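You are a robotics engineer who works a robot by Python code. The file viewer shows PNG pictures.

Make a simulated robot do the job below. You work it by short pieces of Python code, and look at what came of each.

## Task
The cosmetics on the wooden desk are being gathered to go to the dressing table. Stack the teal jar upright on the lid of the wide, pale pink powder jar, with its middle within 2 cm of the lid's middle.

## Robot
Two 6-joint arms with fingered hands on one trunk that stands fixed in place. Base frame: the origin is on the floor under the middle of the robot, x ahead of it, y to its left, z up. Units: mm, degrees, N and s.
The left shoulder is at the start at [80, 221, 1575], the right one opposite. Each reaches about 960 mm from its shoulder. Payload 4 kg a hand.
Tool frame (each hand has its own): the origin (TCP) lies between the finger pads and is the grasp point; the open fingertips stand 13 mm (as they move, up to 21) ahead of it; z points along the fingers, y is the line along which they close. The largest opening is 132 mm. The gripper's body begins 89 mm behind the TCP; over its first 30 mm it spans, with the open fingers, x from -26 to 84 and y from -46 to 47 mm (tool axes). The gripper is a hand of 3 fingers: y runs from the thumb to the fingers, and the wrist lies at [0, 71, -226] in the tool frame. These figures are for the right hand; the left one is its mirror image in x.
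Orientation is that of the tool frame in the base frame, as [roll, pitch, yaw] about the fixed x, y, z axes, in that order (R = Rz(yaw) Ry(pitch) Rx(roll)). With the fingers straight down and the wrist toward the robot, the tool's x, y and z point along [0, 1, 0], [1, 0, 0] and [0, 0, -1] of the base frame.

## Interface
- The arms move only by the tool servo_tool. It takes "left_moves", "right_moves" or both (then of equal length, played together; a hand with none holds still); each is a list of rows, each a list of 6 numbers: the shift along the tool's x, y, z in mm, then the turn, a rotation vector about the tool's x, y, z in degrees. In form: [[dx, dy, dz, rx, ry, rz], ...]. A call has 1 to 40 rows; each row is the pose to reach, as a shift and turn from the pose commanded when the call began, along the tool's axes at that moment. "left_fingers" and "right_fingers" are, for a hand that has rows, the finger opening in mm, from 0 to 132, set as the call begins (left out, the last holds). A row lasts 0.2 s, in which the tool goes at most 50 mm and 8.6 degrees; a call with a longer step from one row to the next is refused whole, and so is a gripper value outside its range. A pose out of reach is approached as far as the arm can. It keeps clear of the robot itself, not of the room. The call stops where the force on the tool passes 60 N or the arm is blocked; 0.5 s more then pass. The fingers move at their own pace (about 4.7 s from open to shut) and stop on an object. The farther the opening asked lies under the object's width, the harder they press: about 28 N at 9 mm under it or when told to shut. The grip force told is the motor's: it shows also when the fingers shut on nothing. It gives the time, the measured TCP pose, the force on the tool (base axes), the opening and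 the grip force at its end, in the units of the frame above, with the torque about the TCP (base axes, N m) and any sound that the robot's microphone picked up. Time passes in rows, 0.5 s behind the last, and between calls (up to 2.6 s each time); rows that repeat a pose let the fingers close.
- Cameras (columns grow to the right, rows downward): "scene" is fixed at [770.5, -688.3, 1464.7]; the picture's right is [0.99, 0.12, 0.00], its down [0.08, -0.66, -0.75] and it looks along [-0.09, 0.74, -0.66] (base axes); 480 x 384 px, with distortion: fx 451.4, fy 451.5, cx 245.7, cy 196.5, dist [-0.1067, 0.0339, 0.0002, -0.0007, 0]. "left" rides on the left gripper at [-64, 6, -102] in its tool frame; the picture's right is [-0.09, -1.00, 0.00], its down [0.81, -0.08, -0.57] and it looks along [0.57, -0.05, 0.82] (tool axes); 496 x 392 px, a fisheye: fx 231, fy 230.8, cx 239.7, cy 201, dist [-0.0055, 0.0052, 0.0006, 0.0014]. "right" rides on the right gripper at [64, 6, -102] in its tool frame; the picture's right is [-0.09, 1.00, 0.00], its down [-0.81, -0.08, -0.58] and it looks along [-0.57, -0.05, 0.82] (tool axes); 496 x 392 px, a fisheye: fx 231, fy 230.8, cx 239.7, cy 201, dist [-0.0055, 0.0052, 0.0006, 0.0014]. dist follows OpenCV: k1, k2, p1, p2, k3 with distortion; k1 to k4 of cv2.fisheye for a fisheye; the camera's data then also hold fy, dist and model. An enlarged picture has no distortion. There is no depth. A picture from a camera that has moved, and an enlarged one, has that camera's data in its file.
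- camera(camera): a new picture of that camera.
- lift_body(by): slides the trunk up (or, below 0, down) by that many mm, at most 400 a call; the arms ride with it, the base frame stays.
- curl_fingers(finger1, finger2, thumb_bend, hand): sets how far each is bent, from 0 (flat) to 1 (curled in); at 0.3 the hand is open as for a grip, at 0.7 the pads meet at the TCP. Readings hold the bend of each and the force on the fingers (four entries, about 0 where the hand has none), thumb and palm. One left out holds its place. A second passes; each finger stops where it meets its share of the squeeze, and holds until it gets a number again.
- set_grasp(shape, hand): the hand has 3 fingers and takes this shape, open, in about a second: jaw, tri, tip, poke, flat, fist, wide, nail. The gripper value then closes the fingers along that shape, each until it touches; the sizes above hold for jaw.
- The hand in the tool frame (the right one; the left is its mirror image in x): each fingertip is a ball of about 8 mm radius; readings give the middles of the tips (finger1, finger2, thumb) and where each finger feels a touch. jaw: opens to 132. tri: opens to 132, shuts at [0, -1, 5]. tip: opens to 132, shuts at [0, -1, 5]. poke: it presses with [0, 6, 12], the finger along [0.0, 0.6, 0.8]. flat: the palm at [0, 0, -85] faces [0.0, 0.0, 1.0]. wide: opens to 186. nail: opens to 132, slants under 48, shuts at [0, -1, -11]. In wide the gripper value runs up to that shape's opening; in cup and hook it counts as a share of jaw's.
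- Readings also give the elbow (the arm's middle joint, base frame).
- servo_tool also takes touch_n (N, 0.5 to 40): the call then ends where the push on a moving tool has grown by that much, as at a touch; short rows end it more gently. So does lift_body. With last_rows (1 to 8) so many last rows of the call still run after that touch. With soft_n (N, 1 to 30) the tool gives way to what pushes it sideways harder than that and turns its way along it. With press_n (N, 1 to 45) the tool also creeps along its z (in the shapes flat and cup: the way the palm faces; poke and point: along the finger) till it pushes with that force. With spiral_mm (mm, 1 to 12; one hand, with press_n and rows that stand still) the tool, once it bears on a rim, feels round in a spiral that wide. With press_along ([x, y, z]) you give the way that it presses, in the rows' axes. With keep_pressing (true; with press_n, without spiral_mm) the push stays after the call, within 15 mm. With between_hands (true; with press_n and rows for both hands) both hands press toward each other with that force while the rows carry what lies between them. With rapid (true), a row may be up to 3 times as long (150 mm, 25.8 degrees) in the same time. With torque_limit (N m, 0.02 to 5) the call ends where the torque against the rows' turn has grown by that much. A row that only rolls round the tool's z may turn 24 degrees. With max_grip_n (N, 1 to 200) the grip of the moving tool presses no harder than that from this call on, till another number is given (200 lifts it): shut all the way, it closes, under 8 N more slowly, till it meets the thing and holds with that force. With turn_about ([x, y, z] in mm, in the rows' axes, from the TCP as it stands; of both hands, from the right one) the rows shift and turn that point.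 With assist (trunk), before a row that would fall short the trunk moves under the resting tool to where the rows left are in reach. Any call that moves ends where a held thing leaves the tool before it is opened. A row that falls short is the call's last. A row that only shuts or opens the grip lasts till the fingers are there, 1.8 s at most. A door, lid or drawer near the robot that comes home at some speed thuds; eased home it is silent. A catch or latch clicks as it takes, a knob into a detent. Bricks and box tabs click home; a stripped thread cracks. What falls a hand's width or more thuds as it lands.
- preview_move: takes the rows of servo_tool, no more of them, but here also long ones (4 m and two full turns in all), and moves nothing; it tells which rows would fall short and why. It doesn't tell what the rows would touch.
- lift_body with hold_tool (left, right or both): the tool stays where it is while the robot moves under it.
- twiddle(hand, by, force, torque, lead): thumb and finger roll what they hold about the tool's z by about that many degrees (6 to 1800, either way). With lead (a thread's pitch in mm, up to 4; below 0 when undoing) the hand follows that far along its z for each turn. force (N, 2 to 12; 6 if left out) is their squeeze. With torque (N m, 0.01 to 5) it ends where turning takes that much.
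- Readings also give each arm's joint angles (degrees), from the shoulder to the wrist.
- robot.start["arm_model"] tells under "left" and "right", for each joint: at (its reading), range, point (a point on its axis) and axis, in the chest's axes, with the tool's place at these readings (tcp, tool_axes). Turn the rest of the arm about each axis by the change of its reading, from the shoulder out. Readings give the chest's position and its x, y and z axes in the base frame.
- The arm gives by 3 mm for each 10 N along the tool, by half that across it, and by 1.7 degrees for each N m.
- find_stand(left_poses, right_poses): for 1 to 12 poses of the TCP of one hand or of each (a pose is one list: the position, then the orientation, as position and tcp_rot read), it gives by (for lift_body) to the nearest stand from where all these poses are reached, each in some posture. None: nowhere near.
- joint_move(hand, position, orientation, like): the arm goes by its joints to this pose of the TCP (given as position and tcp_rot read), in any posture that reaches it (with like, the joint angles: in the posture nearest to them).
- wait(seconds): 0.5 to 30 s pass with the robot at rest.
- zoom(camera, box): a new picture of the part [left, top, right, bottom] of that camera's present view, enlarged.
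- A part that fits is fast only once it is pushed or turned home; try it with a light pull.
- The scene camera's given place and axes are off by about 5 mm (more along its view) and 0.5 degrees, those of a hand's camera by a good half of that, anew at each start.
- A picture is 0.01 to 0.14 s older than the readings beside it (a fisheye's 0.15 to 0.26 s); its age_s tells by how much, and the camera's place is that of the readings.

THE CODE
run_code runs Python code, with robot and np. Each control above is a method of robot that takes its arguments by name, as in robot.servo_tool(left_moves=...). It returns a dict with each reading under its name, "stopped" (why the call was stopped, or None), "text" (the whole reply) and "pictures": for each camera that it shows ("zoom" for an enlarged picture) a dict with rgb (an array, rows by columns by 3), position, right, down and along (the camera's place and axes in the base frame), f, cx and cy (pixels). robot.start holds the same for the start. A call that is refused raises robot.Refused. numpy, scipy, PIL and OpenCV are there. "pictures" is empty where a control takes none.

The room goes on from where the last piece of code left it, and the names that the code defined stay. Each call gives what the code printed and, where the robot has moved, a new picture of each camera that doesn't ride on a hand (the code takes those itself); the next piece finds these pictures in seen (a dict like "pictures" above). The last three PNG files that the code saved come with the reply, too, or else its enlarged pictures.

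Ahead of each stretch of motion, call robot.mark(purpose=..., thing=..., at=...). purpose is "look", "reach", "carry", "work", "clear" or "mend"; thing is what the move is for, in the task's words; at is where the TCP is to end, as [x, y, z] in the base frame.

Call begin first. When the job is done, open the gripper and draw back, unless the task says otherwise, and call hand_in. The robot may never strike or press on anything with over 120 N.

Request:
begin()

```text
The code runs in /workdir/runs/start0.
t: 0.0
left_position: [673.8, 114.2, 1078.3]
left_tcp_rot: [-179.9, -0.2, 90.0]
left_ft_force: [0.8, 0.5, 0.2]
left_ft_torque: [0.0, 0.0, -0.03]
left_grip_width: 132.0
left_grip_force: 0.0
left_shape: jaw
left_bend: [0.3, 0.3, 0.3]
left_finger forces: [0.0, 0.1, 0.0, 0.0, 0.0, 0.0]
left_fingertips: [[-11.7, 75.1, 5.9], [11.4, 74.2, 4.8], [0.7, -75.0, 4.2]]
left_joint angles: [-9.1, 61.2, 0.0, 14.6, 6.4, -115.3, 9.7]
left_elbow: [420.8, 165.3, 1432.0]
right_position: [560.0, -386.7, 950.8]
right_tcp_rot: [-180.0, 0.0, 90.0]
right_ft_force: [-0.1, -0.3, 0.1]
right_ft_torque: [0.0, 0.0, -0.02]
right_grip_width: 131.8
right_grip_force: 0.1
right_shape: jaw
right_bend: [0.3, 0.3, 0.3]
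right_finger forces: [0.0, 0.1, 0.0, 0.1, 0.0, 0.1]
right_fingertips: [[11.8, 74.4, 5.3], [-11.7, 73.8, 5.0], [0.3, -75.1, 4.3]]
right_joint angles: [16.9, 34.7, 0.0, 43.1, -11.9, -115.8, -18.4]
right_elbow: [312.6, -292.7, 1287.0]
trunk travel left (down, up): [-828.0, 12.0]
chest position: [7.4, -0.5, 1575.5]
chest axes: [[1.0, 0.0, -0.0038], [0.0, 1.0, 0.0008], [0.0038, -0.0008, 1.0]]
at 0 s; pictures: scene
```

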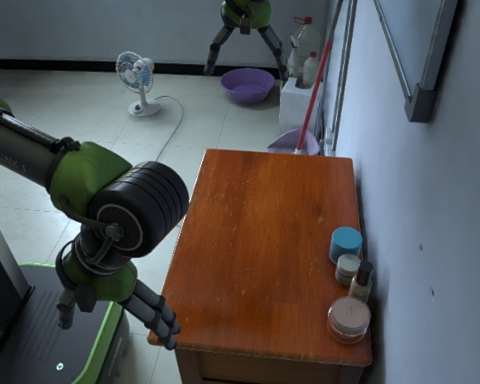

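```python
from PIL import Image
import json
print({k:v for k,v in robot.start.items() if k not in('pictures','text')})
z=robot.zoom(camera='scene',box=[290,215,410,355])
Image.fromarray(z['pictures']['zoom']['rgb']).save('z.png')
print({k:v for k,v in z['pictures']['zoom'].items() if k!='rgb'}, z['pictures']['zoom']['rgb'].shape)
l=robot.camera(camera='left'); r=robot.camera(camera='right')
Image.fromarray(l['pictures']['left']['rgb']).resize((992,784)).save('l.png')
Image.fromarray(r['pictures']['right']['rgb']).resize((992,784)).save('r.png')
print({k:v for k,v in l['pictures']['left'].items() if k!='rgb'})
print({k:v for k,v in r['pictures']['right'].items() if k!='rgb'})
print({k:v for k,v in robot.start['pictures']['scene'].items() if k!='rgb'})
```

```text
{'stopped': None, 't': 0.0, 'left_position': [673.8, 114.2, 1078.3], 'left_tcp_rot': [-179.9, -0.2, 90.0], 'left_ft_force': [0.8, 0.5, 0.2], 'left_ft_torque': [0.0, 0.0, -0.03], 'left_grip_width': 132.0, 'left_grip_force': 0.0, 'left_shape': 'jaw', 'left_bend': [0.3, 0.3, 0.3], 'left_finger forces': [0.0, 0.1, 0.0, 0.0, 0.0, 0.0], 'left_fingertips': [[-11.7, 75.1, 5.9], [11.4, 74.2, 4.8], [0.7, -75.0, 4.2]], 'left_joint angles': [-9.1, 61.2, 0.0, 14.6, 6.4, -115.3, 9.7], 'left_elbow': [420.8, 165.3, 1432.0], 'right_position': [560.0, -386.7, 950.8], 'right_tcp_rot': [-180.0, 0.0, 90.0], 'right_ft_force': [-0.1, -0.3, 0.1], 'right_ft_torque': [0.0, 0.0, -0.02], 'right_grip_width': 131.8, 'right_grip_force': 0.1, 'right_shape': 'jaw', 'right_bend': [0.3, 0.3, 0.3], 'right_finger forces': [0.0, 0.1, 0.0, 0.1, 0.0, 0.1], 'right_fingertips': [[11.8, 74.4, 5.3], [-11.7, 73.8, 5.0], [0.3, -75.1, 4.3]], 'right_joint angles': [16.9, 34.7, 0.0, 43.1, -11.9, -115.8, -18.4], 'right_elbow': [312.6, -292.7, 1287.0], 'trunk travel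 left (down, up)': [-828.0, 12.0], 'chest position': [7.4, -0.5, 1575.5], 'chest axes': [[1.0, 0.0, -0.0038], [0.0, 1.0, 0.0008], [0.0038, -0.0008, 1.0]], 'arm_model': {'left': {'at': [-9.06, 61.2, 0.0, 14.59, 6.41, -115.3, 9.72], 'range': [[-107.0, 107.0], [-66.0, 124.0], [0.0, 0.0], [2.0, 147.0], [-164.0, 164.0], [-115.0, 115.0], [-172.0, 172.0]], 'point': [[73.7, 222.1, 103.9], [74.1, 222.0, 0.3], [171.6, 206.5, -53.6], [417.2, 167.3, -145.8], [513.0, 152.0, -209.1], [735.9, 116.4, -265.3], [691.1, 116.4, -319.1]], 'axis': [[-0.0038, 0.0008, 1.0], [-0.1575, -0.9875, 0.0002], [0.0, 0.0, 0.0], [-0.1575, -0.9875, 0.0002], [-0.9582, 0.1529, 0.2417], [-0.1299, -0.9856, 0.1085], [0.6399, 0.0003, 0.7685]], 'slides': [False, False, False, False, False, False, False], 'tcp': [666.0, 116.4, -491.2], 'tool_axes': [[0.0001, 1.0, -0.0004], [1.0, -0.0001, 0.0038], [0.0038, -0.0004, -1.0]]}, 'right': {'at': [16.92, 34.67, 0.0, 43.06, -11.95, -115.84, -18.41], 'range': [[-107.0, 107.0], [-66.0, 124.0], [0.0, 0.0], [2.0, 147.0], [-164.0, 164.0], [-115.0, 115.0], [-172.0, 172.0]], 'point': [[73.7, -219.5, 104.2], [74.1, -219.6, 0.6], [135.6, -238.3, -91.7], [309.1, -291.0, -285.3], [403.9, -319.8, -345.3], [621.5, -386.0, -393.8], [576.8, -386.0, -447.8]], 'axis': [[0.0038, -0.0008, -1.0], [-0.291, -0.9567, -0.0004], [0.0, 0.0, 0.0], [-0.291, -0.9567, -0.0004], [0.9356, -0.2845, -0.2088], [-0.2434, -0.9487, 0.2021], [-0.6379, -0.0004, -0.7701]], 'slides': [False, False, False, False, False, False, False], 'tcp': [552.2, -386.1, -619.9], 'tool_axes': [[0.0001, 1.0, -0.0006], [1.0, -0.0001, 0.0064], [0.0064, -0.0006, -1.0]]}}}
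{'position': array([ 770.5, -688.3, 1464.7]), 'right': array([0.993 , 0.1184, 0.    ]), 'down': array([ 0.0787, -0.6597, -0.7474]), 'along': array([-0.0885,  0.7421, -0.6644]), 'f': 1201.9, 'cx': -43.9, 'cy': -49.5, 'age_s': 0.046} (384, 480, 3)
{'position': array([ 681.3,   50.3, 1179.8]), 'right': array([-0.9958, -0.0914,  0.0046]), 'down': array([-0.0721,  0.8142,  0.5761]), 'along': array([-0.0564,  0.5734, -0.8173]), 'f': 231.0, 'cx': 239.7, 'cy': 201.0, 'fy': 230.8, 'dist': array([-0.0055,  0.0052,  0.0006,  0.0014]), 'model': 'fisheye', 'age_s': 0.246}
{'position': array([ 565.2, -322.8, 1051.6]), 'right': array([ 0.9957, -0.0929, -0.0014]), 'down': array([-0.0753, -0.8153,  0.5742]), 'along': array([-0.0545, -0.5716, -0.8187]), 'f': 231.0, 'cx': 239.7, 'cy': 201.0, 'fy': 230.8, 'dist': array([-0.0055,  0.0052,  0.0006,  0.0014]), 'model': 'fisheye', 'age_s': 0.204}
{'position': array([ 770.5, -688.3, 1464.7]), 'right': array([0.993 , 0.1184, 0.    ]), 'down': array([ 0.0787, -0.6597, -0.7474]), 'along': array([-0.0885,  0.7421, -0.6644]), 'f': 451.4, 'cx': 245.7, 'cy': 196.5, 'fy': 451.5, 'dist': array([-0.1067,  0.0339,  0.0002, -0.0007,  0.    ]), 'model': 'radial', 'age_s': 0.046}
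at 0 s; pictures: z.png, l.png, r.png
```

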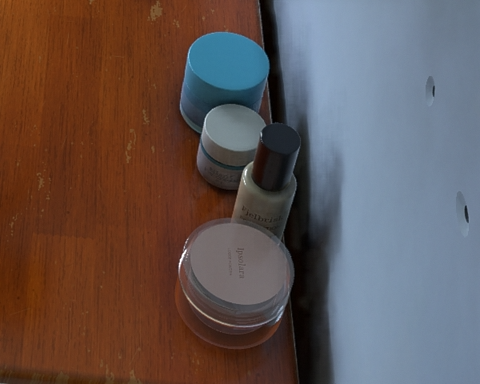

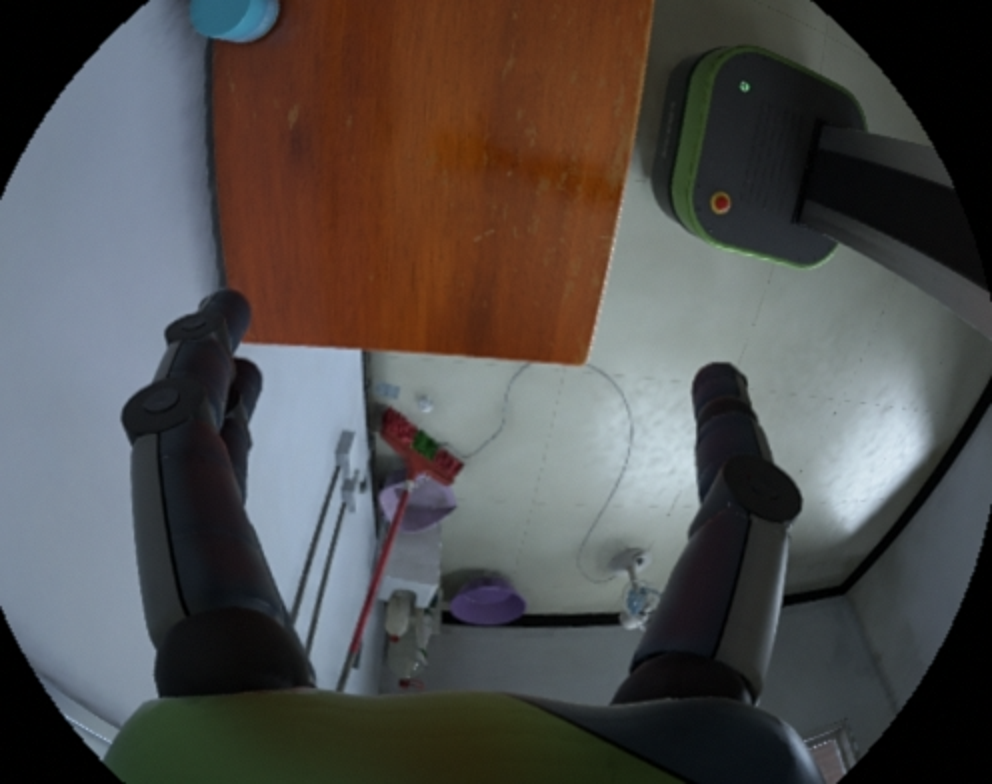

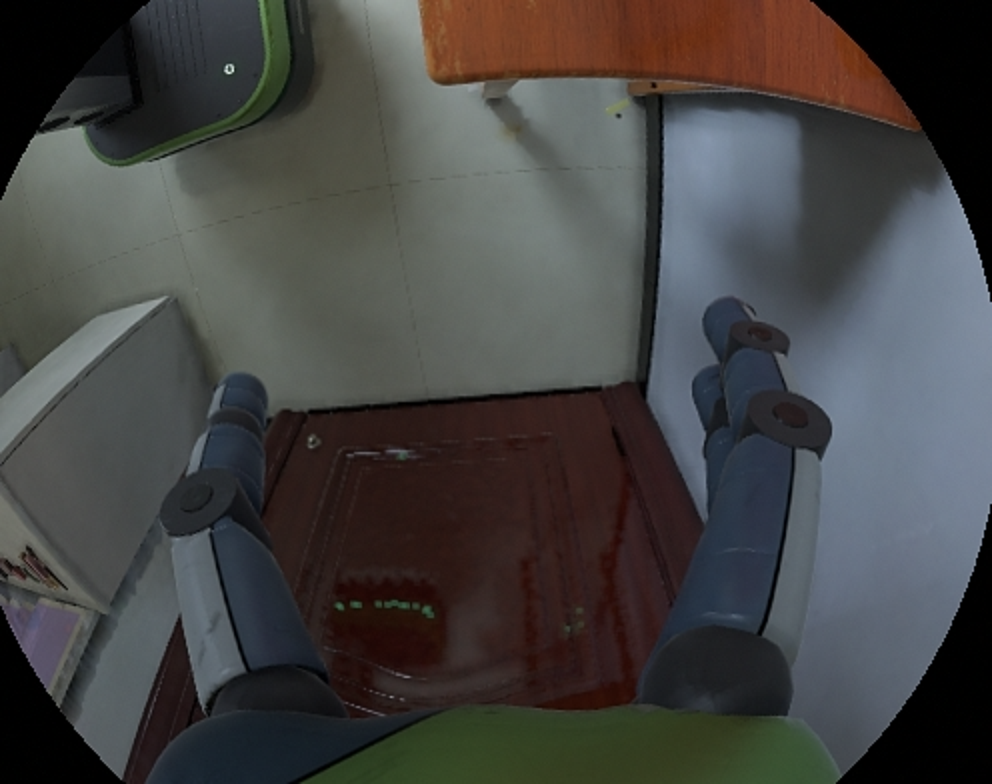

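```python
import cv2
from scipy.spatial.transform import Rotation as Rot
def ray(p,u,v):
    K=np.array([[p['f'],0,p['cx']],[0,p.get('fy',p['f']),p['cy']],[0,0,1.]])
    pt=np.array([[[u,v]]],float)
    m=p.get('model')
    if m=='fisheye': n=cv2.fisheye.undistortPoints(pt,K,np.array(p['dist'],float))[0,0]
    elif m=='radial': n=cv2.undistortPoints(pt,K,np.array(p['dist'],float))[0,0]
    else: n=np.array([(u-p['cx'])/p['f'],(v-p['cy'])/p.get('fy',p['f'])])
    d=n[0]*np.array(p['right'])+n[1]*np.array(p['down'])+np.array(p['along'])
    return np.array(p['position'],float),d/np.linalg.norm(d)
def proj(p,X):
    X=np.atleast_2d(X).astype(float)-np.array(p['position'])
    c=np.stack([X@p['right'],X@p['down'],X@p['along']],1)
    K=np.array([[p['f'],0,p['cx']],[0,p.get('fy',p['f']),p['cy']],[0,0,1.]])
    m=p.get('model')
    if m=='fisheye': return cv2.fisheye.projectPoints(c[None],np.zeros(3),np.zeros(3),K,np.array(p['dist'],float))[0][0]
    d=np.array(p['dist'],float) if m=='radial' else np.zeros(5)
    return cv2.projectPoints(c,np.zeros(3),np.zeros(3),K,d)[0][:,0]
def tri(*rs):
    A=np.zeros((3,3));b=np.zeros(3)
    for o,d in rs:
        M=np.eye(3)-np.outer(d,d);A+=M;b+=M@o
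    X=np.linalg.solve(A,b)
    return X,[np.linalg.norm(np.cross(X-o,d)) for o,d in rs]
def onz(r,z): o,d=r; return o+d*(z-o[2])/d[2]
S=robot.camera(camera='scene')['pictures']['scene'];L=l['pictures']['left'];Rr=r['pictures']['right']
Image.fromarray(S['rgb']).resize((1440,1152),Image.BICUBIC).save('s.png')
def zm(cam,box,name,s=2):
    p=robot.zoom(camera=cam,box=box)['pictures']['zoom']
    im=Image.fromarray(p['rgb']); im.resize((im.width*s,im.height*s),Image.BICUBIC).save(name)
    return p
Z1=zm('scene',[310,220,390,284],'z1.png')
Z2=zm('scene',[310,285,390,349],'z2.png')
print(tri(ray(S,206,149),ray(L,588/2,364/2)))
print(tri(ray(S,148,343),ray(Rr,432/2,84/2)))
print(tri(ray(S,372,364),ray(Rr,922/2,131/2)))
```

```text
(array([542.22755084, 288.35949982, 752.18439698]), [np.float64(3.8712632925247363), np.float64(3.8712632925248456)])
(array([ 541.96918248, -292.67882955,  738.43581739]), [np.float64(5.071677568982535), np.float64(5.0716775689824605)])
(array([ 940.65865862, -292.11990784,  747.52369956]), [np.float64(1.3583273609936575), np.float64(1.358327360993894)])
at 0 s; pictures: s.png, z1.png, z2.png
```

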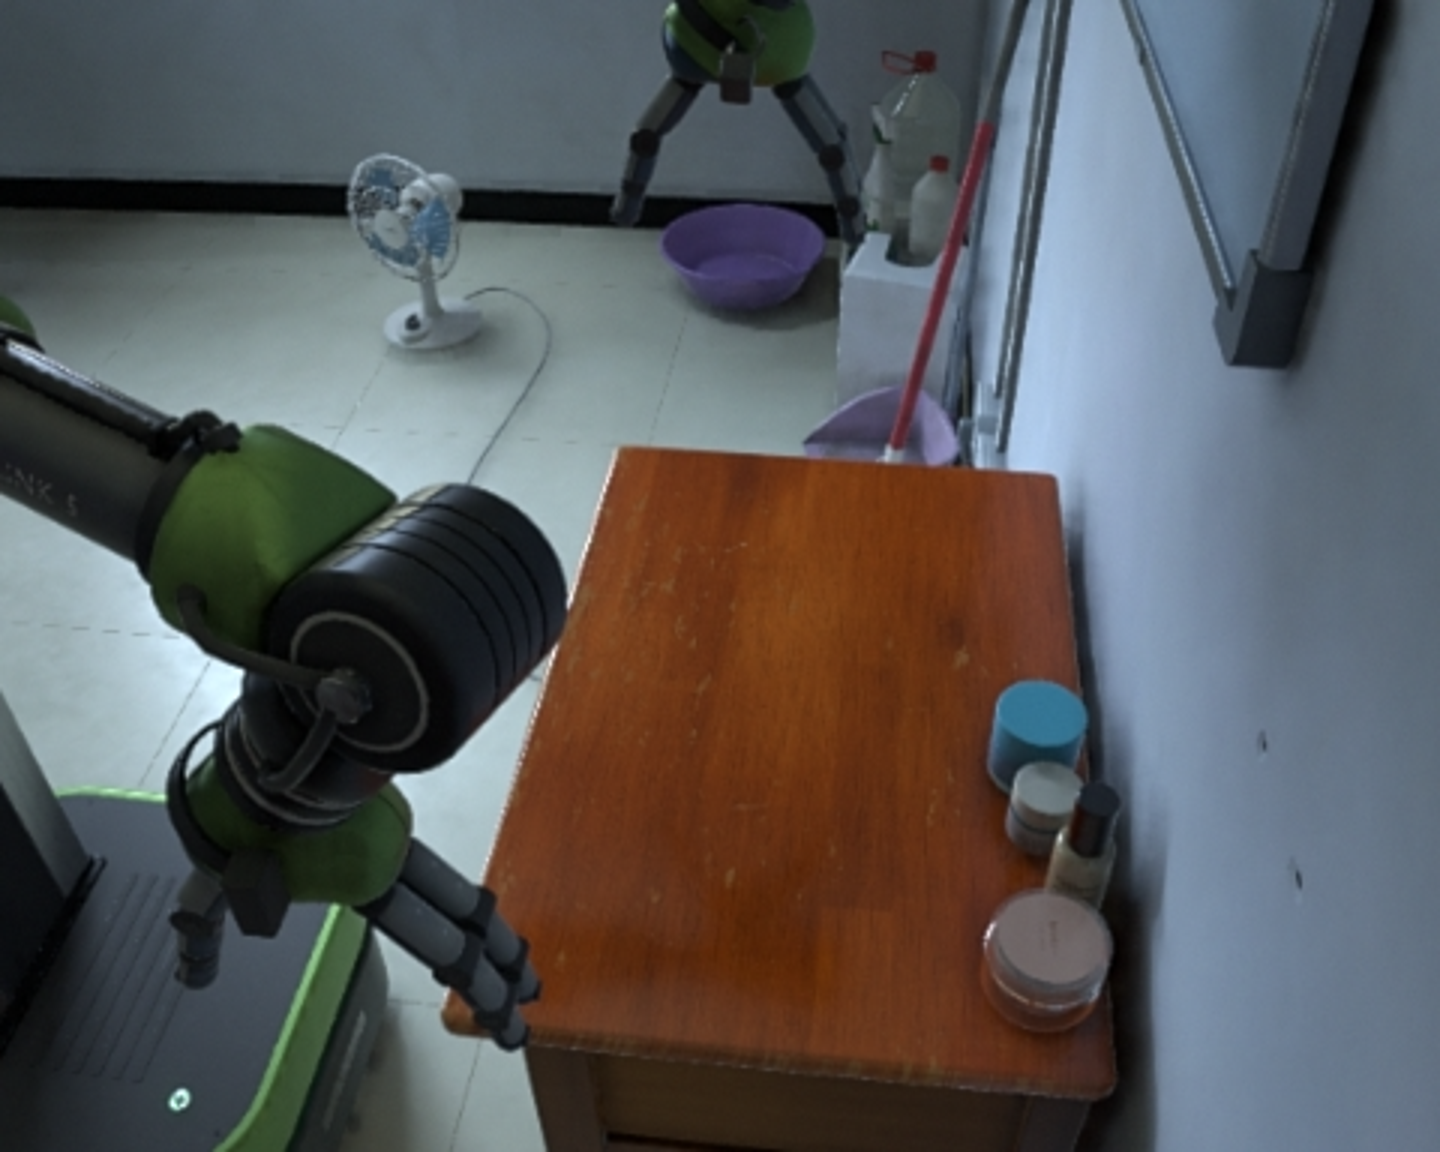

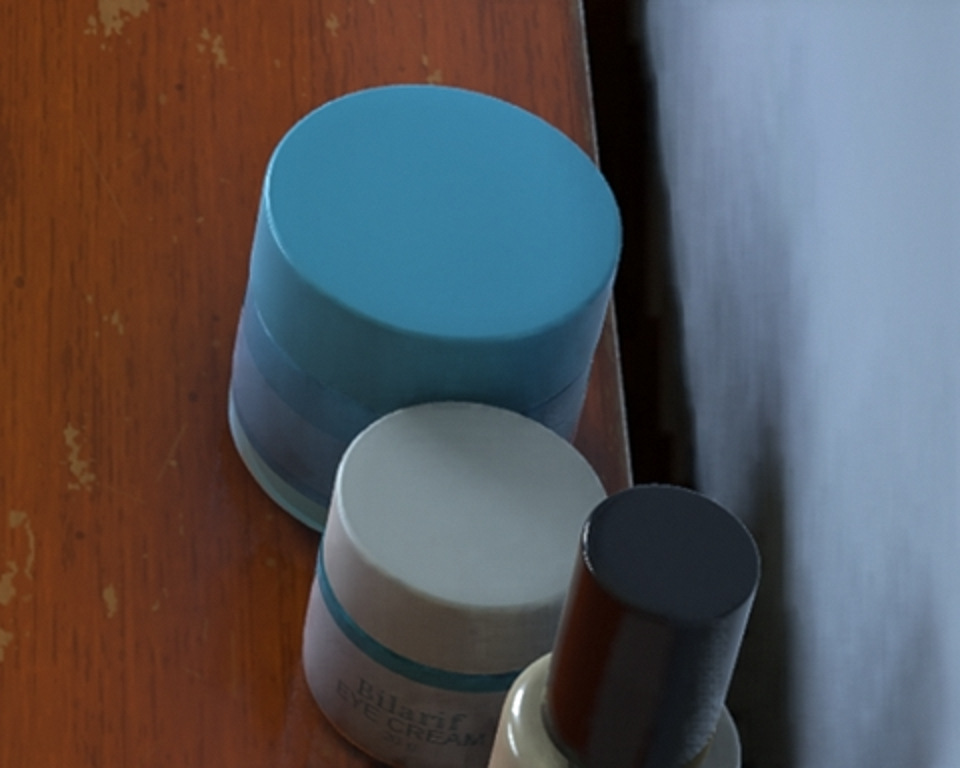

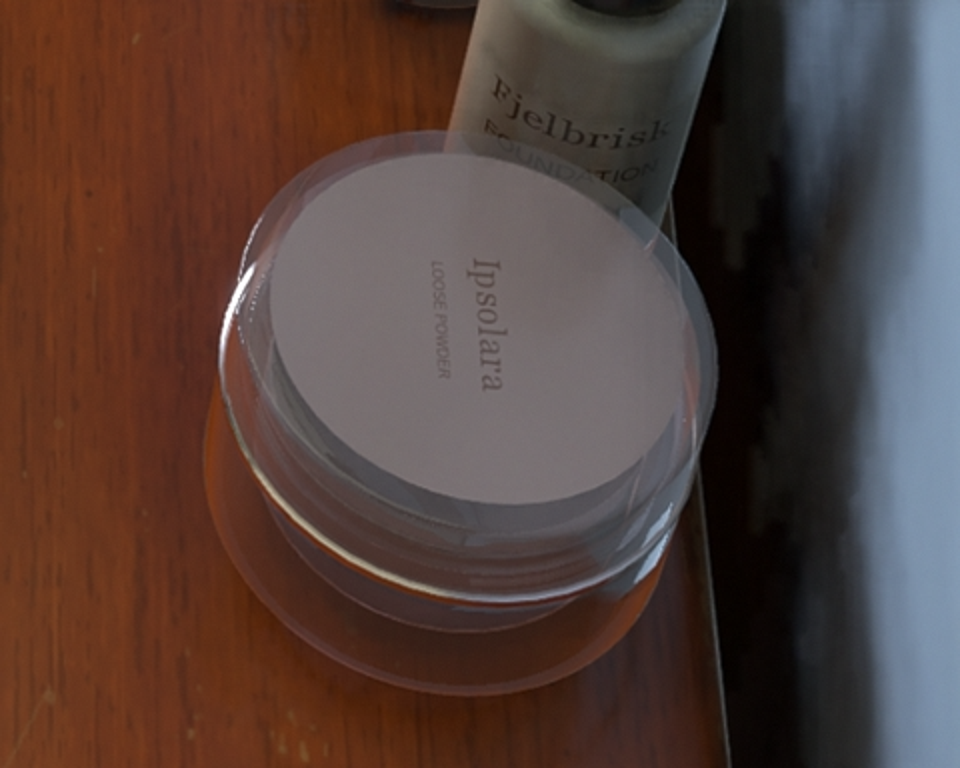

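```python
ZL=zm('left',[80,0,180,80],'zl.png')
ZL2=zm('left',[90,20,340,200],'zl2.png')
ZS=zm('scene',[170,135,380,303],'zs.png')
for p in (ZL,ZL2,ZS,Z1,Z2): print({k:v for k,v in p.items() if k!='rgb'},p['rgb'].shape)
```

```text
{'position': array([ 681.3,   50.3, 1179.8]), 'right': array([-0.9958, -0.0914,  0.0046]), 'down': array([-0.0721,  0.8142,  0.5761]), 'along': array([-0.0564,  0.5734, -0.8173]), 'f': 512.5, 'cx': 640.8, 'cy': 800.7, 'age_s': 0.246} (496, 496, 3)
{'position': array([ 681.3,   50.3, 1179.8]), 'right': array([-0.9958, -0.0914,  0.0046]), 'down': array([-0.0721,  0.8142,  0.5761]), 'along': array([-0.0564,  0.5734, -0.8173]), 'f': 303.7, 'cx': 311.6, 'cy': 437.1, 'age_s': 0.246} (496, 496, 3)
{'position': array([ 770.5, -688.3, 1464.7]), 'right': array([0.993 , 0.1184, 0.    ]), 'down': array([ 0.0787, -0.6597, -0.7474]), 'along': array([-0.0885,  0.7421, -0.6644]), 'f': 1017.7, 'cx': 172.1, 'cy': 140.1, 'age_s': 0.046} (384, 480, 3)
{'position': array([ 770.5, -688.3, 1464.7]), 'right': array([0.993 , 0.1184, 0.    ]), 'down': array([ 0.0787, -0.6597, -0.7474]), 'along': array([-0.0885,  0.7421, -0.6644]), 'f': 2641.4, 'cx': -377.5, 'cy': -136.8, 'age_s': 0.046} (384, 480, 3)
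{'position': array([ 770.5, -688.3, 1464.7]), 'right': array([0.993 , 0.1184, 0.    ]), 'down': array([ 0.0787, -0.6597, -0.7474]), 'along': array([-0.0885,  0.7421, -0.6644]), 'f': 2590.6, 'cx': -369.9, 'cy': -511.3, 'age_s': 0.046} (384, 480, 3)
at 0 s; pictures: zl.png, zl2.png, zs.png
```

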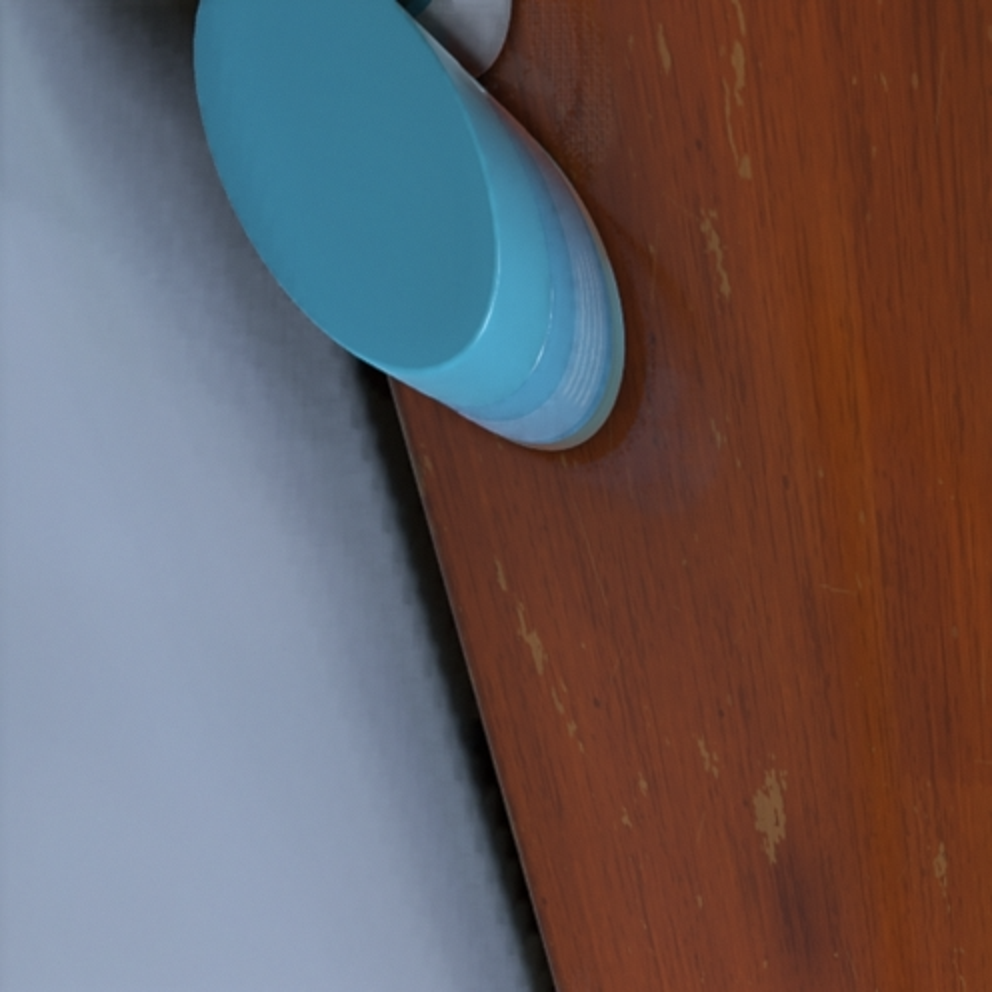

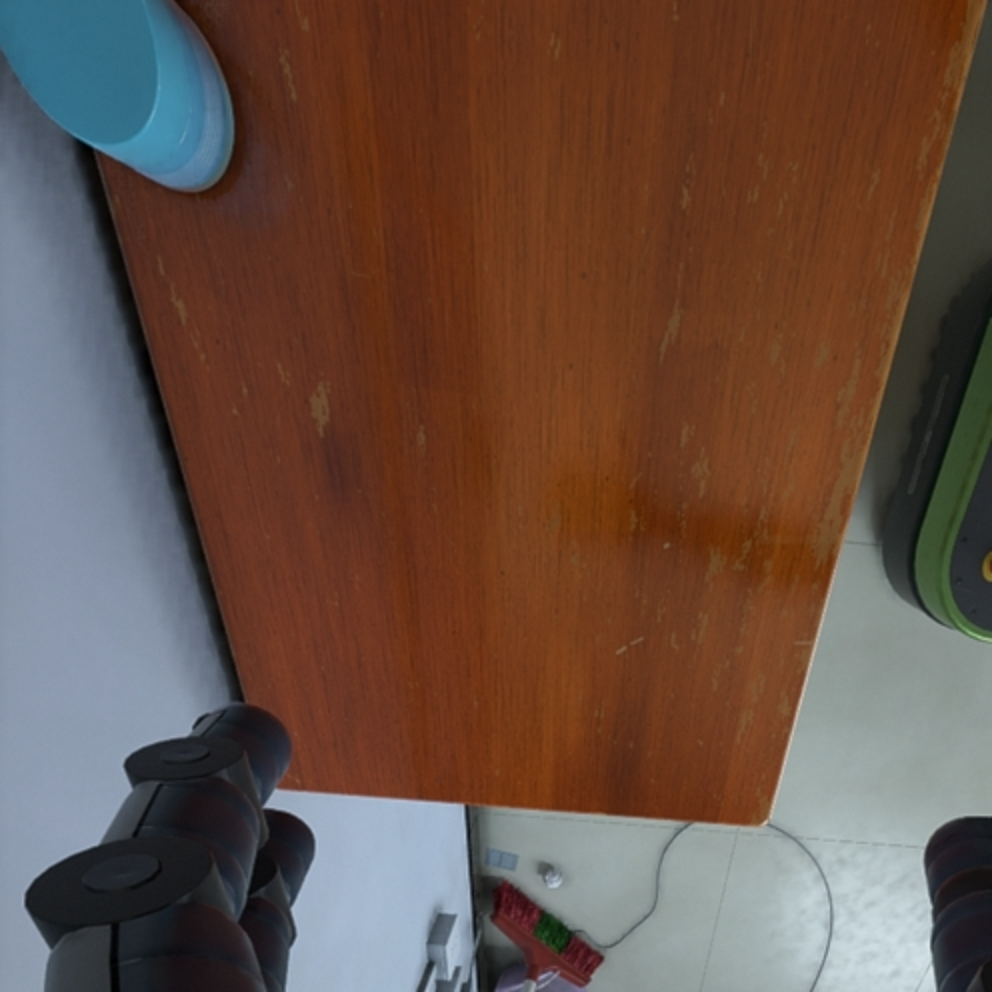

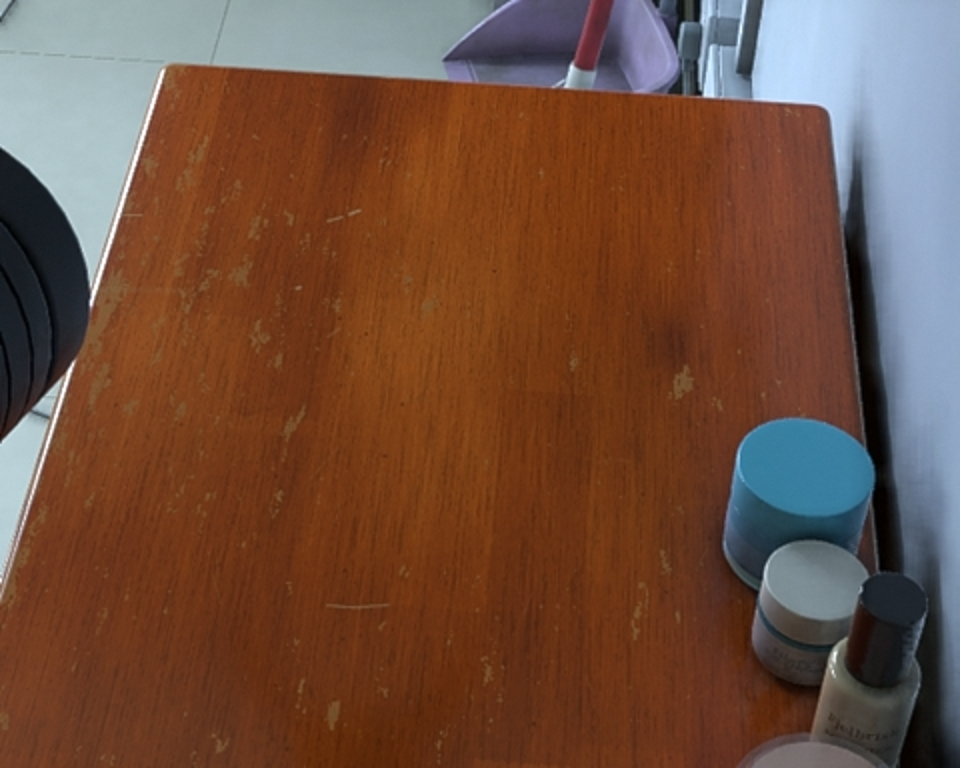

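```python
def r2(p,u,v): return ray(p,(u+.5)/2-.5,(v+.5)/2-.5)
for a,b in [((682,381),(320,404)),((354,212),(621,651)),((298,288),(667,546)),((574,364),(421,434)),((294,421),(671,328)),((403,404),(570,366)),((166,65),(768,825))]:
    print(tri(r2(ZS,*a),r2(ZL2,*b)))
from scipy.optimize import least_squares
def circ(p,pts,z):
    P=np.array([onz(r2(p,*q),z)[:2] for q in pts])
    s=least_squares(lambda c:np.linalg.norm(P-c[:2],axis=1)-c[2],[*P.mean(0),30])
    return s.x.round(1),np.abs(s.fun).max().round(2)
tealS=[(266,190),(290,128),(350,93),(420,85),(500,102),(570,145),(612,195),(621,240),(600,295),(550,328),(480,338),(400,325),(330,290),(285,245)]
tealL=[(195,60),(205,130),(240,225),(300,305),(360,355),(420,368),(470,345),(495,280),(492,190),(465,100),(420,25)]
for z in (795,800,805,810,815): print(z,circ(Z1,tealS,z),circ(ZL,tealL,z))
tealSb=[(229,410),(236,445),(260,485),(290,513),(320,532)]
tealLb=[(550,450),(590,438),(615,400),(624,340),(615,280),(595,220)]
for z in (745,750,755): print(z,circ(Z1,tealSb,z),circ(ZL,tealLb,z))
```

```text
(array([849.44336495,  46.7788482 , 756.74079068]), [np.float64(1.8620319536163839), np.float64(1.8620319536164371)])
(array([672.33312679, 164.30974959, 752.07098123]), [np.float64(1.6059727528264824), np.float64(1.6059727528265706)])
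(array([649.94558276,  98.23972673, 752.77168899]), [np.float64(2.0802159865803116), np.float64(2.0802159865800793)])
(array([795.96322023,  55.19840612, 754.54063774]), [np.float64(1.7862476917771313), np.float64(1.7862476917771186)])
(array([661.63583333,  -2.26168465, 756.59900741]), [np.float64(2.223819274455092), np.float64(2.2238192744550713)])
(array([713.29231056,  17.68008308, 754.19785473]), [np.float64(1.8831809755723365), np.float64(1.8831809755725122)])
(array([542.59436896, 290.17384668, 751.58859246]), [np.float64(3.492693834868803), np.float64(3.492693834868937)])
795 (array([902. , -40.4,  30. ]), np.float64(0.87)) (array([905.5, -64.3,  31.2]), np.float64(0.6))
800 (array([901. , -45.2,  29.8]), np.float64(0.87)) (array([902.6, -62.8,  30.8]), np.float64(0.6))
805 (array([900. , -50. ,  29.5]), np.float64(0.86)) (array([899.7, -61.3,  30.4]), np.float64(0.59))
810 (array([899. , -54.9,  29.3]), np.float64(0.85)) (array([896.8, -59.8,  30. ]), np.float64(0.58))
815 (array([898. , -59.7,  29.1]), np.float64(0.85)) (array([893.9, -58.3,  29.6]), np.float64(0.57))
745 (array([901.7, -46.4,  30.4]), np.float64(0.02)) (array([902.5, -62.4,  31.2]), np.float64(0.23))
750 (array([900.8, -50.8,  30.2]), np.float64(0.02)) (array([899.9, -61.1,  30.8]), np.float64(0.23))
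755 (array([899.9, -55.3,  30. ]), np.float64(0.02)) (array([897.4, -59.8,  30.4]), np.float64(0.23))
at 0 s; pictures: none, as the robot has not moved
```

```python
eyeT=[(336,490),(350,445),(390,413),(450,402),(520,413),(575,448),(605,490),(560,595),(490,607),(420,590),(365,550)]
eyeB=[(303,660),(312,700),(340,738),(380,765)]
fT=[(583,540),(595,508),(625,489),(660,485),(710,498),(748,530),(760,570),(745,603),(700,621),(650,612),(605,583)]
pLab=[(271,290),(290,220),(350,170),(440,153),(530,168),(610,215),(665,285),(683,360),(665,430),(610,483),(520,504),(420,488),(340,435),(285,360)]
pB=[(204,460),(215,530),(260,600),(330,660),(400,688),(470,696),(550,680),(620,635),(660,570)]
pT=[(440,131),(350,147),(285,190),(250,240),(717,360),(700,285),(660,225),(600,178)]
for z in (750,755): print('bases',z,circ(Z1,eyeB,z),circ(Z2,pB,z))
for z in (785,790,795,800,805,810): print(z,'eye',circ(Z1,eyeT,z),'lab',circ(Z2,pLab,z),'ptop',circ(Z2,pT,z))
for z in (840,850,860,870): print(z,circ(Z1,fT,z))
print('desk edge',[onz(r2(Z1,*q),753).round(1) for q in [(582,0),(632,480)]],[onz(r2(Z2,*q),753).round(1) for q in [(730,760)]],[onz(r2(ZL,*q),753).round(1) for q in [(388,380),(555,990)]])
print('wall base', [onz(r2(ZL2,*q),z).round(1) for q in [(466,810),(474,980)] for z in (80,100)],[onz(r2(ZL2,*q),0).round(1) for q in [(480,810),(484,900)]])
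print('wall base R', [onz(r2(Rr,*q),0).round(1) for q in [(646,110),(640,380)]],[onz(r2(Rr,*q),z).round(1) for q in [(664,110),(650,380)] for z in (80,100)])
ZW=zm('scene',[360,0,480,140],'zw.png')
ZR=zm('right',[280,0,480,120],'zr.png')
ZL3=zm('left',[150,165,230,245],'zl3.png')
```

```text
bases 750 (array([ 903.9, -106.7,   22. ]), np.float64(0.02)) (array([ 899.1, -221.5,   35.4]), np.float64(0.4))
bases 755 (array([ 903. , -110.8,   21.8]), np.float64(0.02)) (array([ 898.2, -224.8,   35.2]), np.float64(0.4))
785 eye (array([905.7, -97.5,  22.3]), np.float64(0.42)) lab (array([ 901. , -214.3,   31.3]), np.float64(0.44)) ptop (array([ 901.4, -214.8,   35.9]), np.float64(0.34))
790 eye (array([ 904.7, -101.8,   22.1]), np.float64(0.41)) lab (array([ 900.1, -217.8,   31. ]), np.float64(0.43)) ptop (array([ 900.4, -218.3,   35.7]), np.float64(0.34))
795 eye (array([ 903.7, -106.2,   22. ]), np.float64(0.41)) lab (array([ 899.1, -221.3,   30.8]), np.float64(0.43)) ptop (array([ 899.5, -221.7,   35.4]), np.float64(0.33))
800 eye (array([ 902.7, -110.5,   21.8]), np.float64(0.41)) lab (array([ 898.1, -224.7,   30.6]), np.float64(0.43)) ptop (array([ 898.5, -225.2,   35.2]), np.float64(0.33))
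805 eye (array([ 901.7, -114.9,   21.6]), np.float64(0.4)) lab (array([ 897.2, -228.2,   30.3]), np.float64(0.42)) ptop (array([ 897.6, -228.7,   34.9]), np.float64(0.33))
810 eye (array([ 900.7, -119.2,   21.5]), np.float64(0.4)) lab (array([ 896.2, -231.7,   30.1]), np.float64(0.42)) ptop (array([ 896.6, -232.2,   34.6]), np.float64(0.33))
840 (array([ 924.1, -151.6,   13.1]), np.float64(0.25))
850 (array([ 921.6, -160.1,   12.9]), np.float64(0.24))
860 (array([ 919.1, -168.7,   12.7]), np.float64(0.24))
870 (array([ 916.7, -177.3,   12.5]), np.float64(0.24))
desk edge [array([939.3,  58.7, 753. ]), array([939.7, -61.4, 753. ])] [array([ 940.5, -264.5,  753. ])] [array([935.5, -39.5, 753. ]), array([935.3, 106.1, 753. ])]
wall base [array([943.6, 688.3,  80. ]), array([938.8, 676.7, 100. ]), array([ 951.5, 1178.4,   80. ]), array([ 946.6, 1157.9,  100. ])] [array([931.9, 732. ,   0. ]), array([933.2, 983.5,   0. ])]
wall base R [array([ 933.5, -305.1,    0. ]), array([  948.7, -1021.5,     0. ])] [array([ 945.7, -304. ,   80. ]), array([ 937.9, -304.4,  100. ]), array([ 947.7, -970.6,   80. ]), array([ 939.8, -957.3,  100. ])]
at 0 s; pictures: zw.png, zr.png, zl3.png
```

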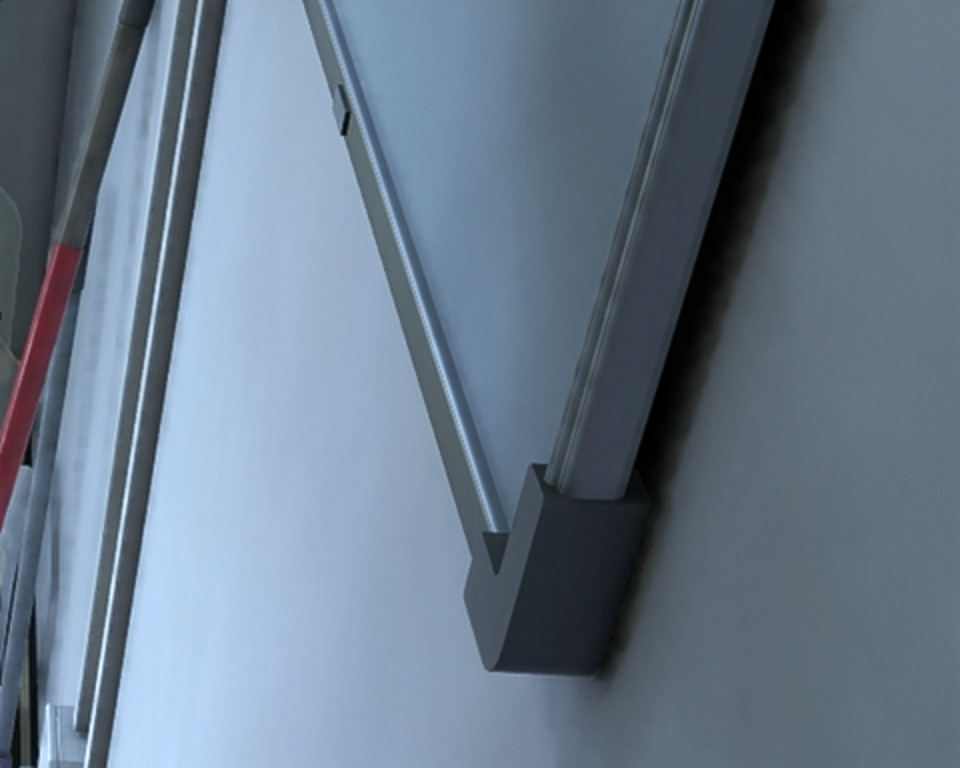

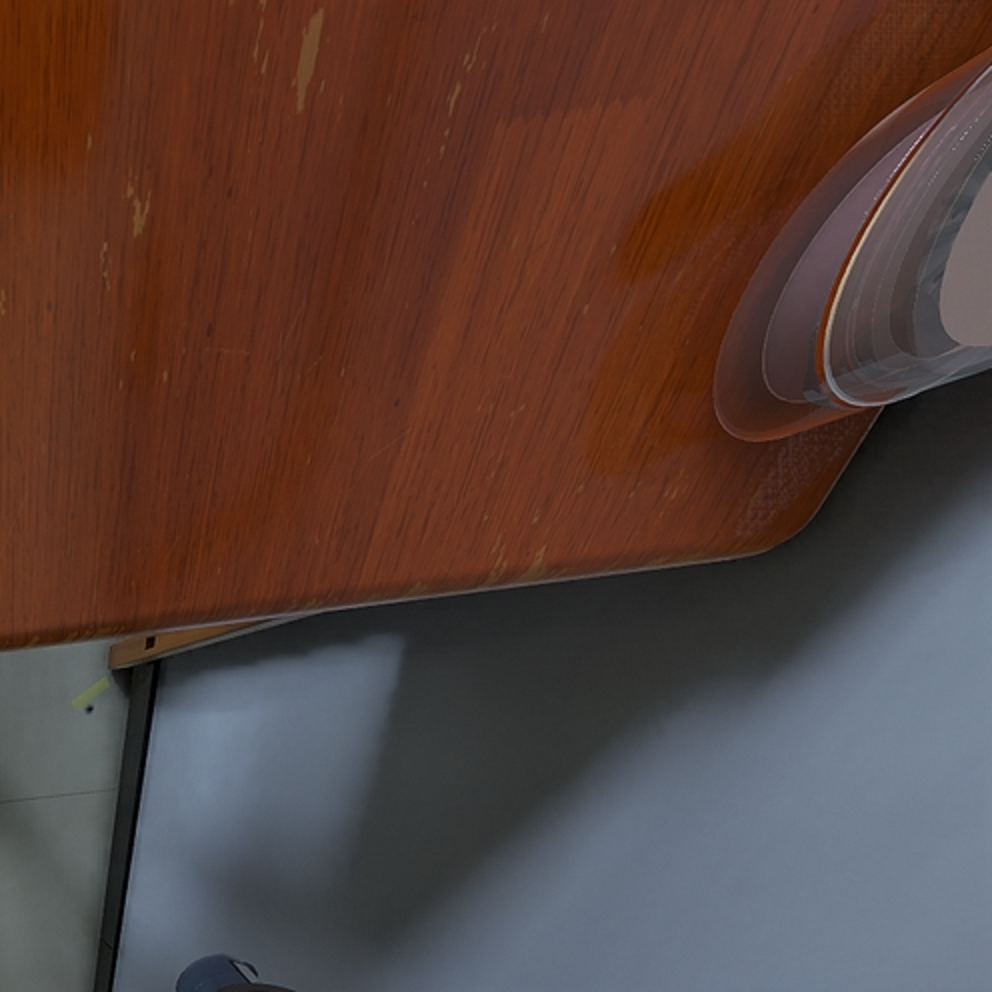

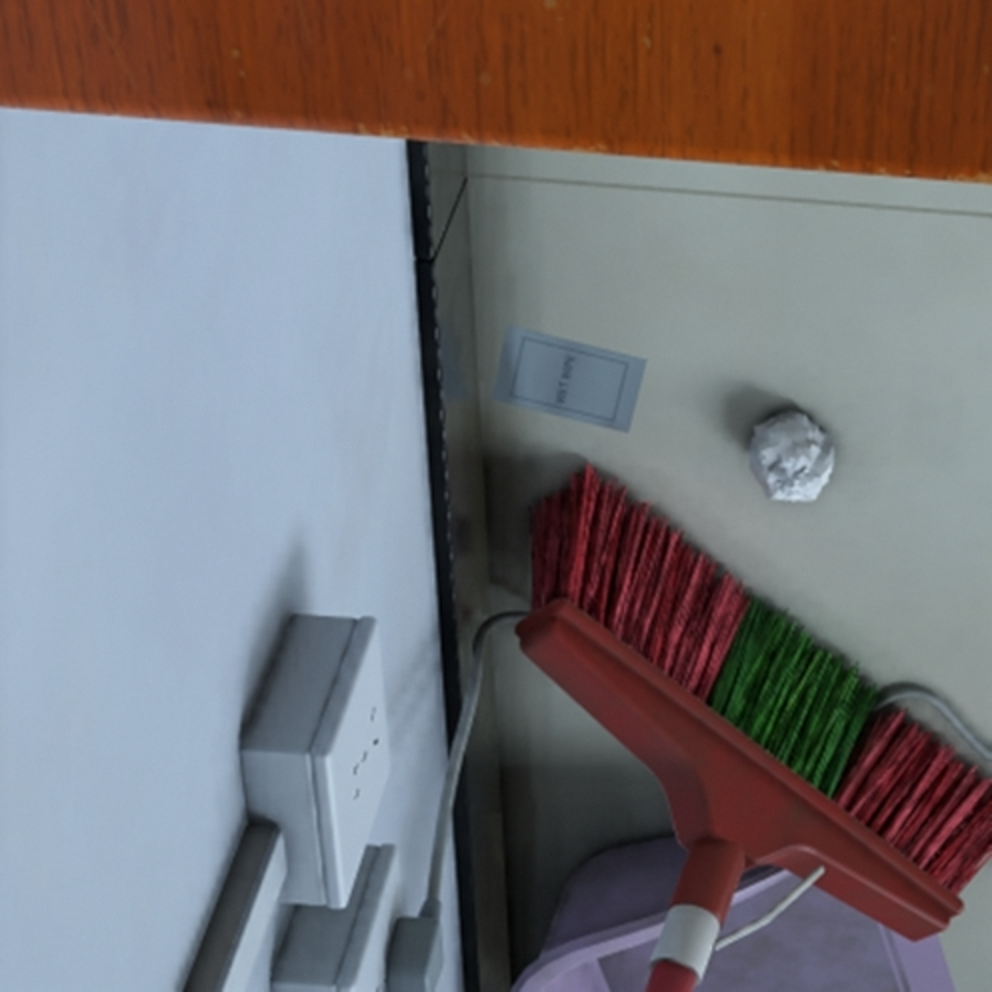

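```python
P0=onz(r2(ZL3,467,178),0); print(P0)
for z in (80,90,100,110,120): print(z,onz(r2(ZL3,433,260),z).round(1),onz(r2(ZL3,415,261),z).round(1))
print('R floor',[onz(r2(ZR,*q),0).round(1) for q in [(131,700),(97,985)]],'wall',[onz(r2(ZR,*q),100).round(1) for q in [(161,665),(117,990)]])
def onx(r,x): o,d=r; return o+d*(x-o[0])/d[0]
print('holes',onx(ray(S,420.5,247),950),onx(ray(S,432,291),950),'board',onx(ray(S,428,122),950))
AM=robot.start['arm_model']
CH=np.array(robot.start['chest position']);CA=np.array(robot.start['chest axes']).T
def fk(hand,q,dz=0):
    m=AM[hand];R=np.eye(3);t=np.zeros(3);pts=[]
    for i in range(7):
        p=np.array(m['point'][i]);a=np.array(m['axis'][i])
        pts.append(R@p+t)
        Ri=Rot.from_rotvec(a*np.radians(q[i]-m['at'][i])).as_matrix()
        t=t+R@(p-Ri@p);R=R@Ri
    P=R@np.array(m['tcp'])+t;T=R@np.array(m['tool_axes']).T
    o=CH+[0,0,dz]
    return CA@P+o,CA@T,[CA@p+o for p in pts]
def ik(hand,P,T,dz,q0):
    idx=[0,1,3,4,5,6];rg=np.array(AM[hand]['range'])[idx]
    def full(x): q=np.zeros(7);q[idx]=x;return q
    def f(x):
        p,t,_=fk(hand,full(x),dz)
        return np.r_[p-P,200*Rot.from_matrix(t@T.T).as_rotvec()]
    s=least_squares(f,np.clip(np.array(q0,float)[idx],rg[:,0]+.1,rg[:,1]-.1),bounds=(rg[:,0]-1,rg[:,1]+1))
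    return full(s.x),np.linalg.norm(s.fun)
def ori(th,al):
    th,al=np.radians([th,al]);a=np.array([np.cos(th),-np.sin(th),0])
    z=a*np.sin(al)+np.array([0,0,-np.cos(al)]);y=np.array([-np.sin(th),-np.cos(th),0])
    return np.stack([np.cross(y,z),y,z],1)
def rpy(T): return Rot.from_matrix(T).as_euler('xyz',degrees=True)
print(fk('right',AM['right']['at'])[0])
for al in (50,60,65):
  for dz in (-440,-480,-520):
    out=[]
    for th,c in ((45,[899,-55,785]),(45,[885,-55,850]),(10,[850,-140,860]),(-20,[899,-223,830])):
        T=ori(th,al);P=np.array(c)-12*T[:,2]
        q,e=ik('right',P,T,dz,[0,60,0,40,0,-50,0]);out.append((q.round(0).tolist(),round(e,1)))
    print(al,dz,out)
T1=ori(45,60);T2=ori(-20,60)
print(robot.find_stand(right_poses=[[*(np.array([899,-55,785])-12*T1[:,2]),*rpy(T1)],[*(np.array([899,-223,830])-12*T2[:,2]),*rpy(T2)]])['text'])
```

```text
[936.01426937 741.31795847   0.        ]
80 [937.1 741.4  80. ] [945.8 742.7  80. ]
90 [934.8 735.1  90. ] [943.3 736.4  90. ]
100 [932.4 728.8 100. ] [940.9 730.1 100. ]
110 [930.1 722.5 110. ] [938.5 723.8 110. ]
120 [927.8 716.3 120. ] [936.1 717.5 120. ]
R floor [array([ 936.6, -315.8,    0. ]), array([ 942.1, -823.7,    0. ])] wall [array([ 938.1, -279.3,  100. ]), array([ 948. , -790.9,  100. ])]
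holes [ 950.         -277.63945987 1033.46344301] [ 950.         -352.45963764 1039.29612623] board [ 950.         -162.22047841 1150.67928754]
[ 557.24438 -386.10408  953.19276]
50 -440 [([-21.0, 59.0, 0.0, 31.0, -29.0, -34.0, 152.0], np.float64(0.0)), ([-21.0, 55.0, 0.0, 49.0, -22.0, -48.0, 143.0], np.float64(0.0)), ([-4.0, 39.0, 0.0, 82.0, 31.0, -68.0, 88.0], np.float64(0.0)), ([11.0, 58.0, 0.0, 40.0, 59.0, -84.0, 41.0], np.float64(0.0))]
50 -480 [([-21.0, 59.0, 0.0, 39.0, -25.0, -41.0, 147.0], np.float64(0.0)), ([-21.0, 57.0, 0.0, 52.0, -21.0, -52.0, 141.0], np.float64(0.0)), ([-4.0, 42.0, 0.0, 84.0, 30.0, -73.0, 90.0], np.float64(0.0)), ([11.0, 59.0, 0.0, 44.0, 59.0, -87.0, 46.0], np.float64(0.0))]
50 -520 [([-21.0, 59.0, 0.0, 44.0, -22.0, -46.0, 143.0], np.float64(0.0)), ([-21.0, 60.0, 0.0, 54.0, -20.0, -56.0, 139.0], np.float64(0.0)), ([-4.0, 45.0, 0.0, 85.0, 30.0, -77.0, 93.0], np.float64(0.0)), ([11.0, 61.0, 0.0, 47.0, 59.0, -90.0, 50.0], np.float64(0.0))]
60 -440 [([-23.0, 57.0, 0.0, 29.0, -49.0, -30.0, 164.0], np.float64(0.0)), ([-23.0, 52.0, 0.0, 50.0, -34.0, -42.0, 147.0], np.float64(0.0)), ([-5.0, 34.0, 0.0, 86.0, 32.0, -59.0, 81.0], np.float64(0.0)), ([12.0, 52.0, 0.0, 46.0, 65.0, -81.0, 34.0], np.float64(0.0))]
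60 -480 [([-23.0, 55.0, 0.0, 39.0, -39.0, -36.0, 154.0], np.float64(0.0)), ([-23.0, 53.0, 0.0, 54.0, -31.0, -46.0, 143.0], np.float64(0.0)), ([-5.0, 36.0, 0.0, 88.0, 30.0, -64.0, 84.0], np.float64(0.0)), ([12.0, 53.0, 0.0, 51.0, 65.0, -83.0, 39.0], np.float64(0.0))]
60 -520 [([-23.0, 56.0, 0.0, 45.0, -35.0, -41.0, 147.0], np.float64(0.0)), ([-23.0, 55.0, 0.0, 57.0, -29.0, -51.0, 140.0], np.float64(0.0)), ([-5.0, 39.0, 0.0, 90.0, 29.0, -68.0, 86.0], np.float64(0.0)), ([12.0, 55.0, 0.0, 55.0, 64.0, -85.0, 44.0], np.float64(0.0))]
65 -440 [([-23.0, 57.0, 0.0, 27.0, -61.0, -28.0, 173.0], np.float64(0.8)), ([-24.0, 51.0, 0.0, 49.0, -42.0, -39.0, 151.0], np.float64(0.0)), ([-5.0, 31.0, 0.0, 87.0, 33.0, -54.0, 76.0], np.float64(0.0)), ([13.0, 50.0, 0.0, 48.0, 69.0, -79.0, 29.0], np.float64(0.0))]
65 -480 [([-23.0, 55.0, 0.0, 38.0, -49.0, -33.0, 159.0], np.float64(0.0)), ([-24.0, 52.0, 0.0, 54.0, -38.0, -43.0, 145.0], np.float64(0.0)), ([-5.0, 34.0, 0.0, 90.0, 31.0, -59.0, 80.0], np.float64(0.0)), ([13.0, 51.0, 0.0, 53.0, 68.0, -81.0, 34.0], np.float64(0.0))]
65 -520 [([-23.0, 54.0, 0.0, 45.0, -42.0, -38.0, 151.0], np.float64(0.0)), ([-24.0, 54.0, 0.0, 57.0, -35.0, -47.0, 141.0], np.float64(0.0)), ([-5.0, 37.0, 0.0, 92.0, 30.0, -63.0, 82.0], np.float64(0.0)), ([13.0, 52.0, 0.0, 57.0, 67.0, -83.0, 39.0], np.float64(0.0))]
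by: -600.0
at 0 s; pictures: scene
```

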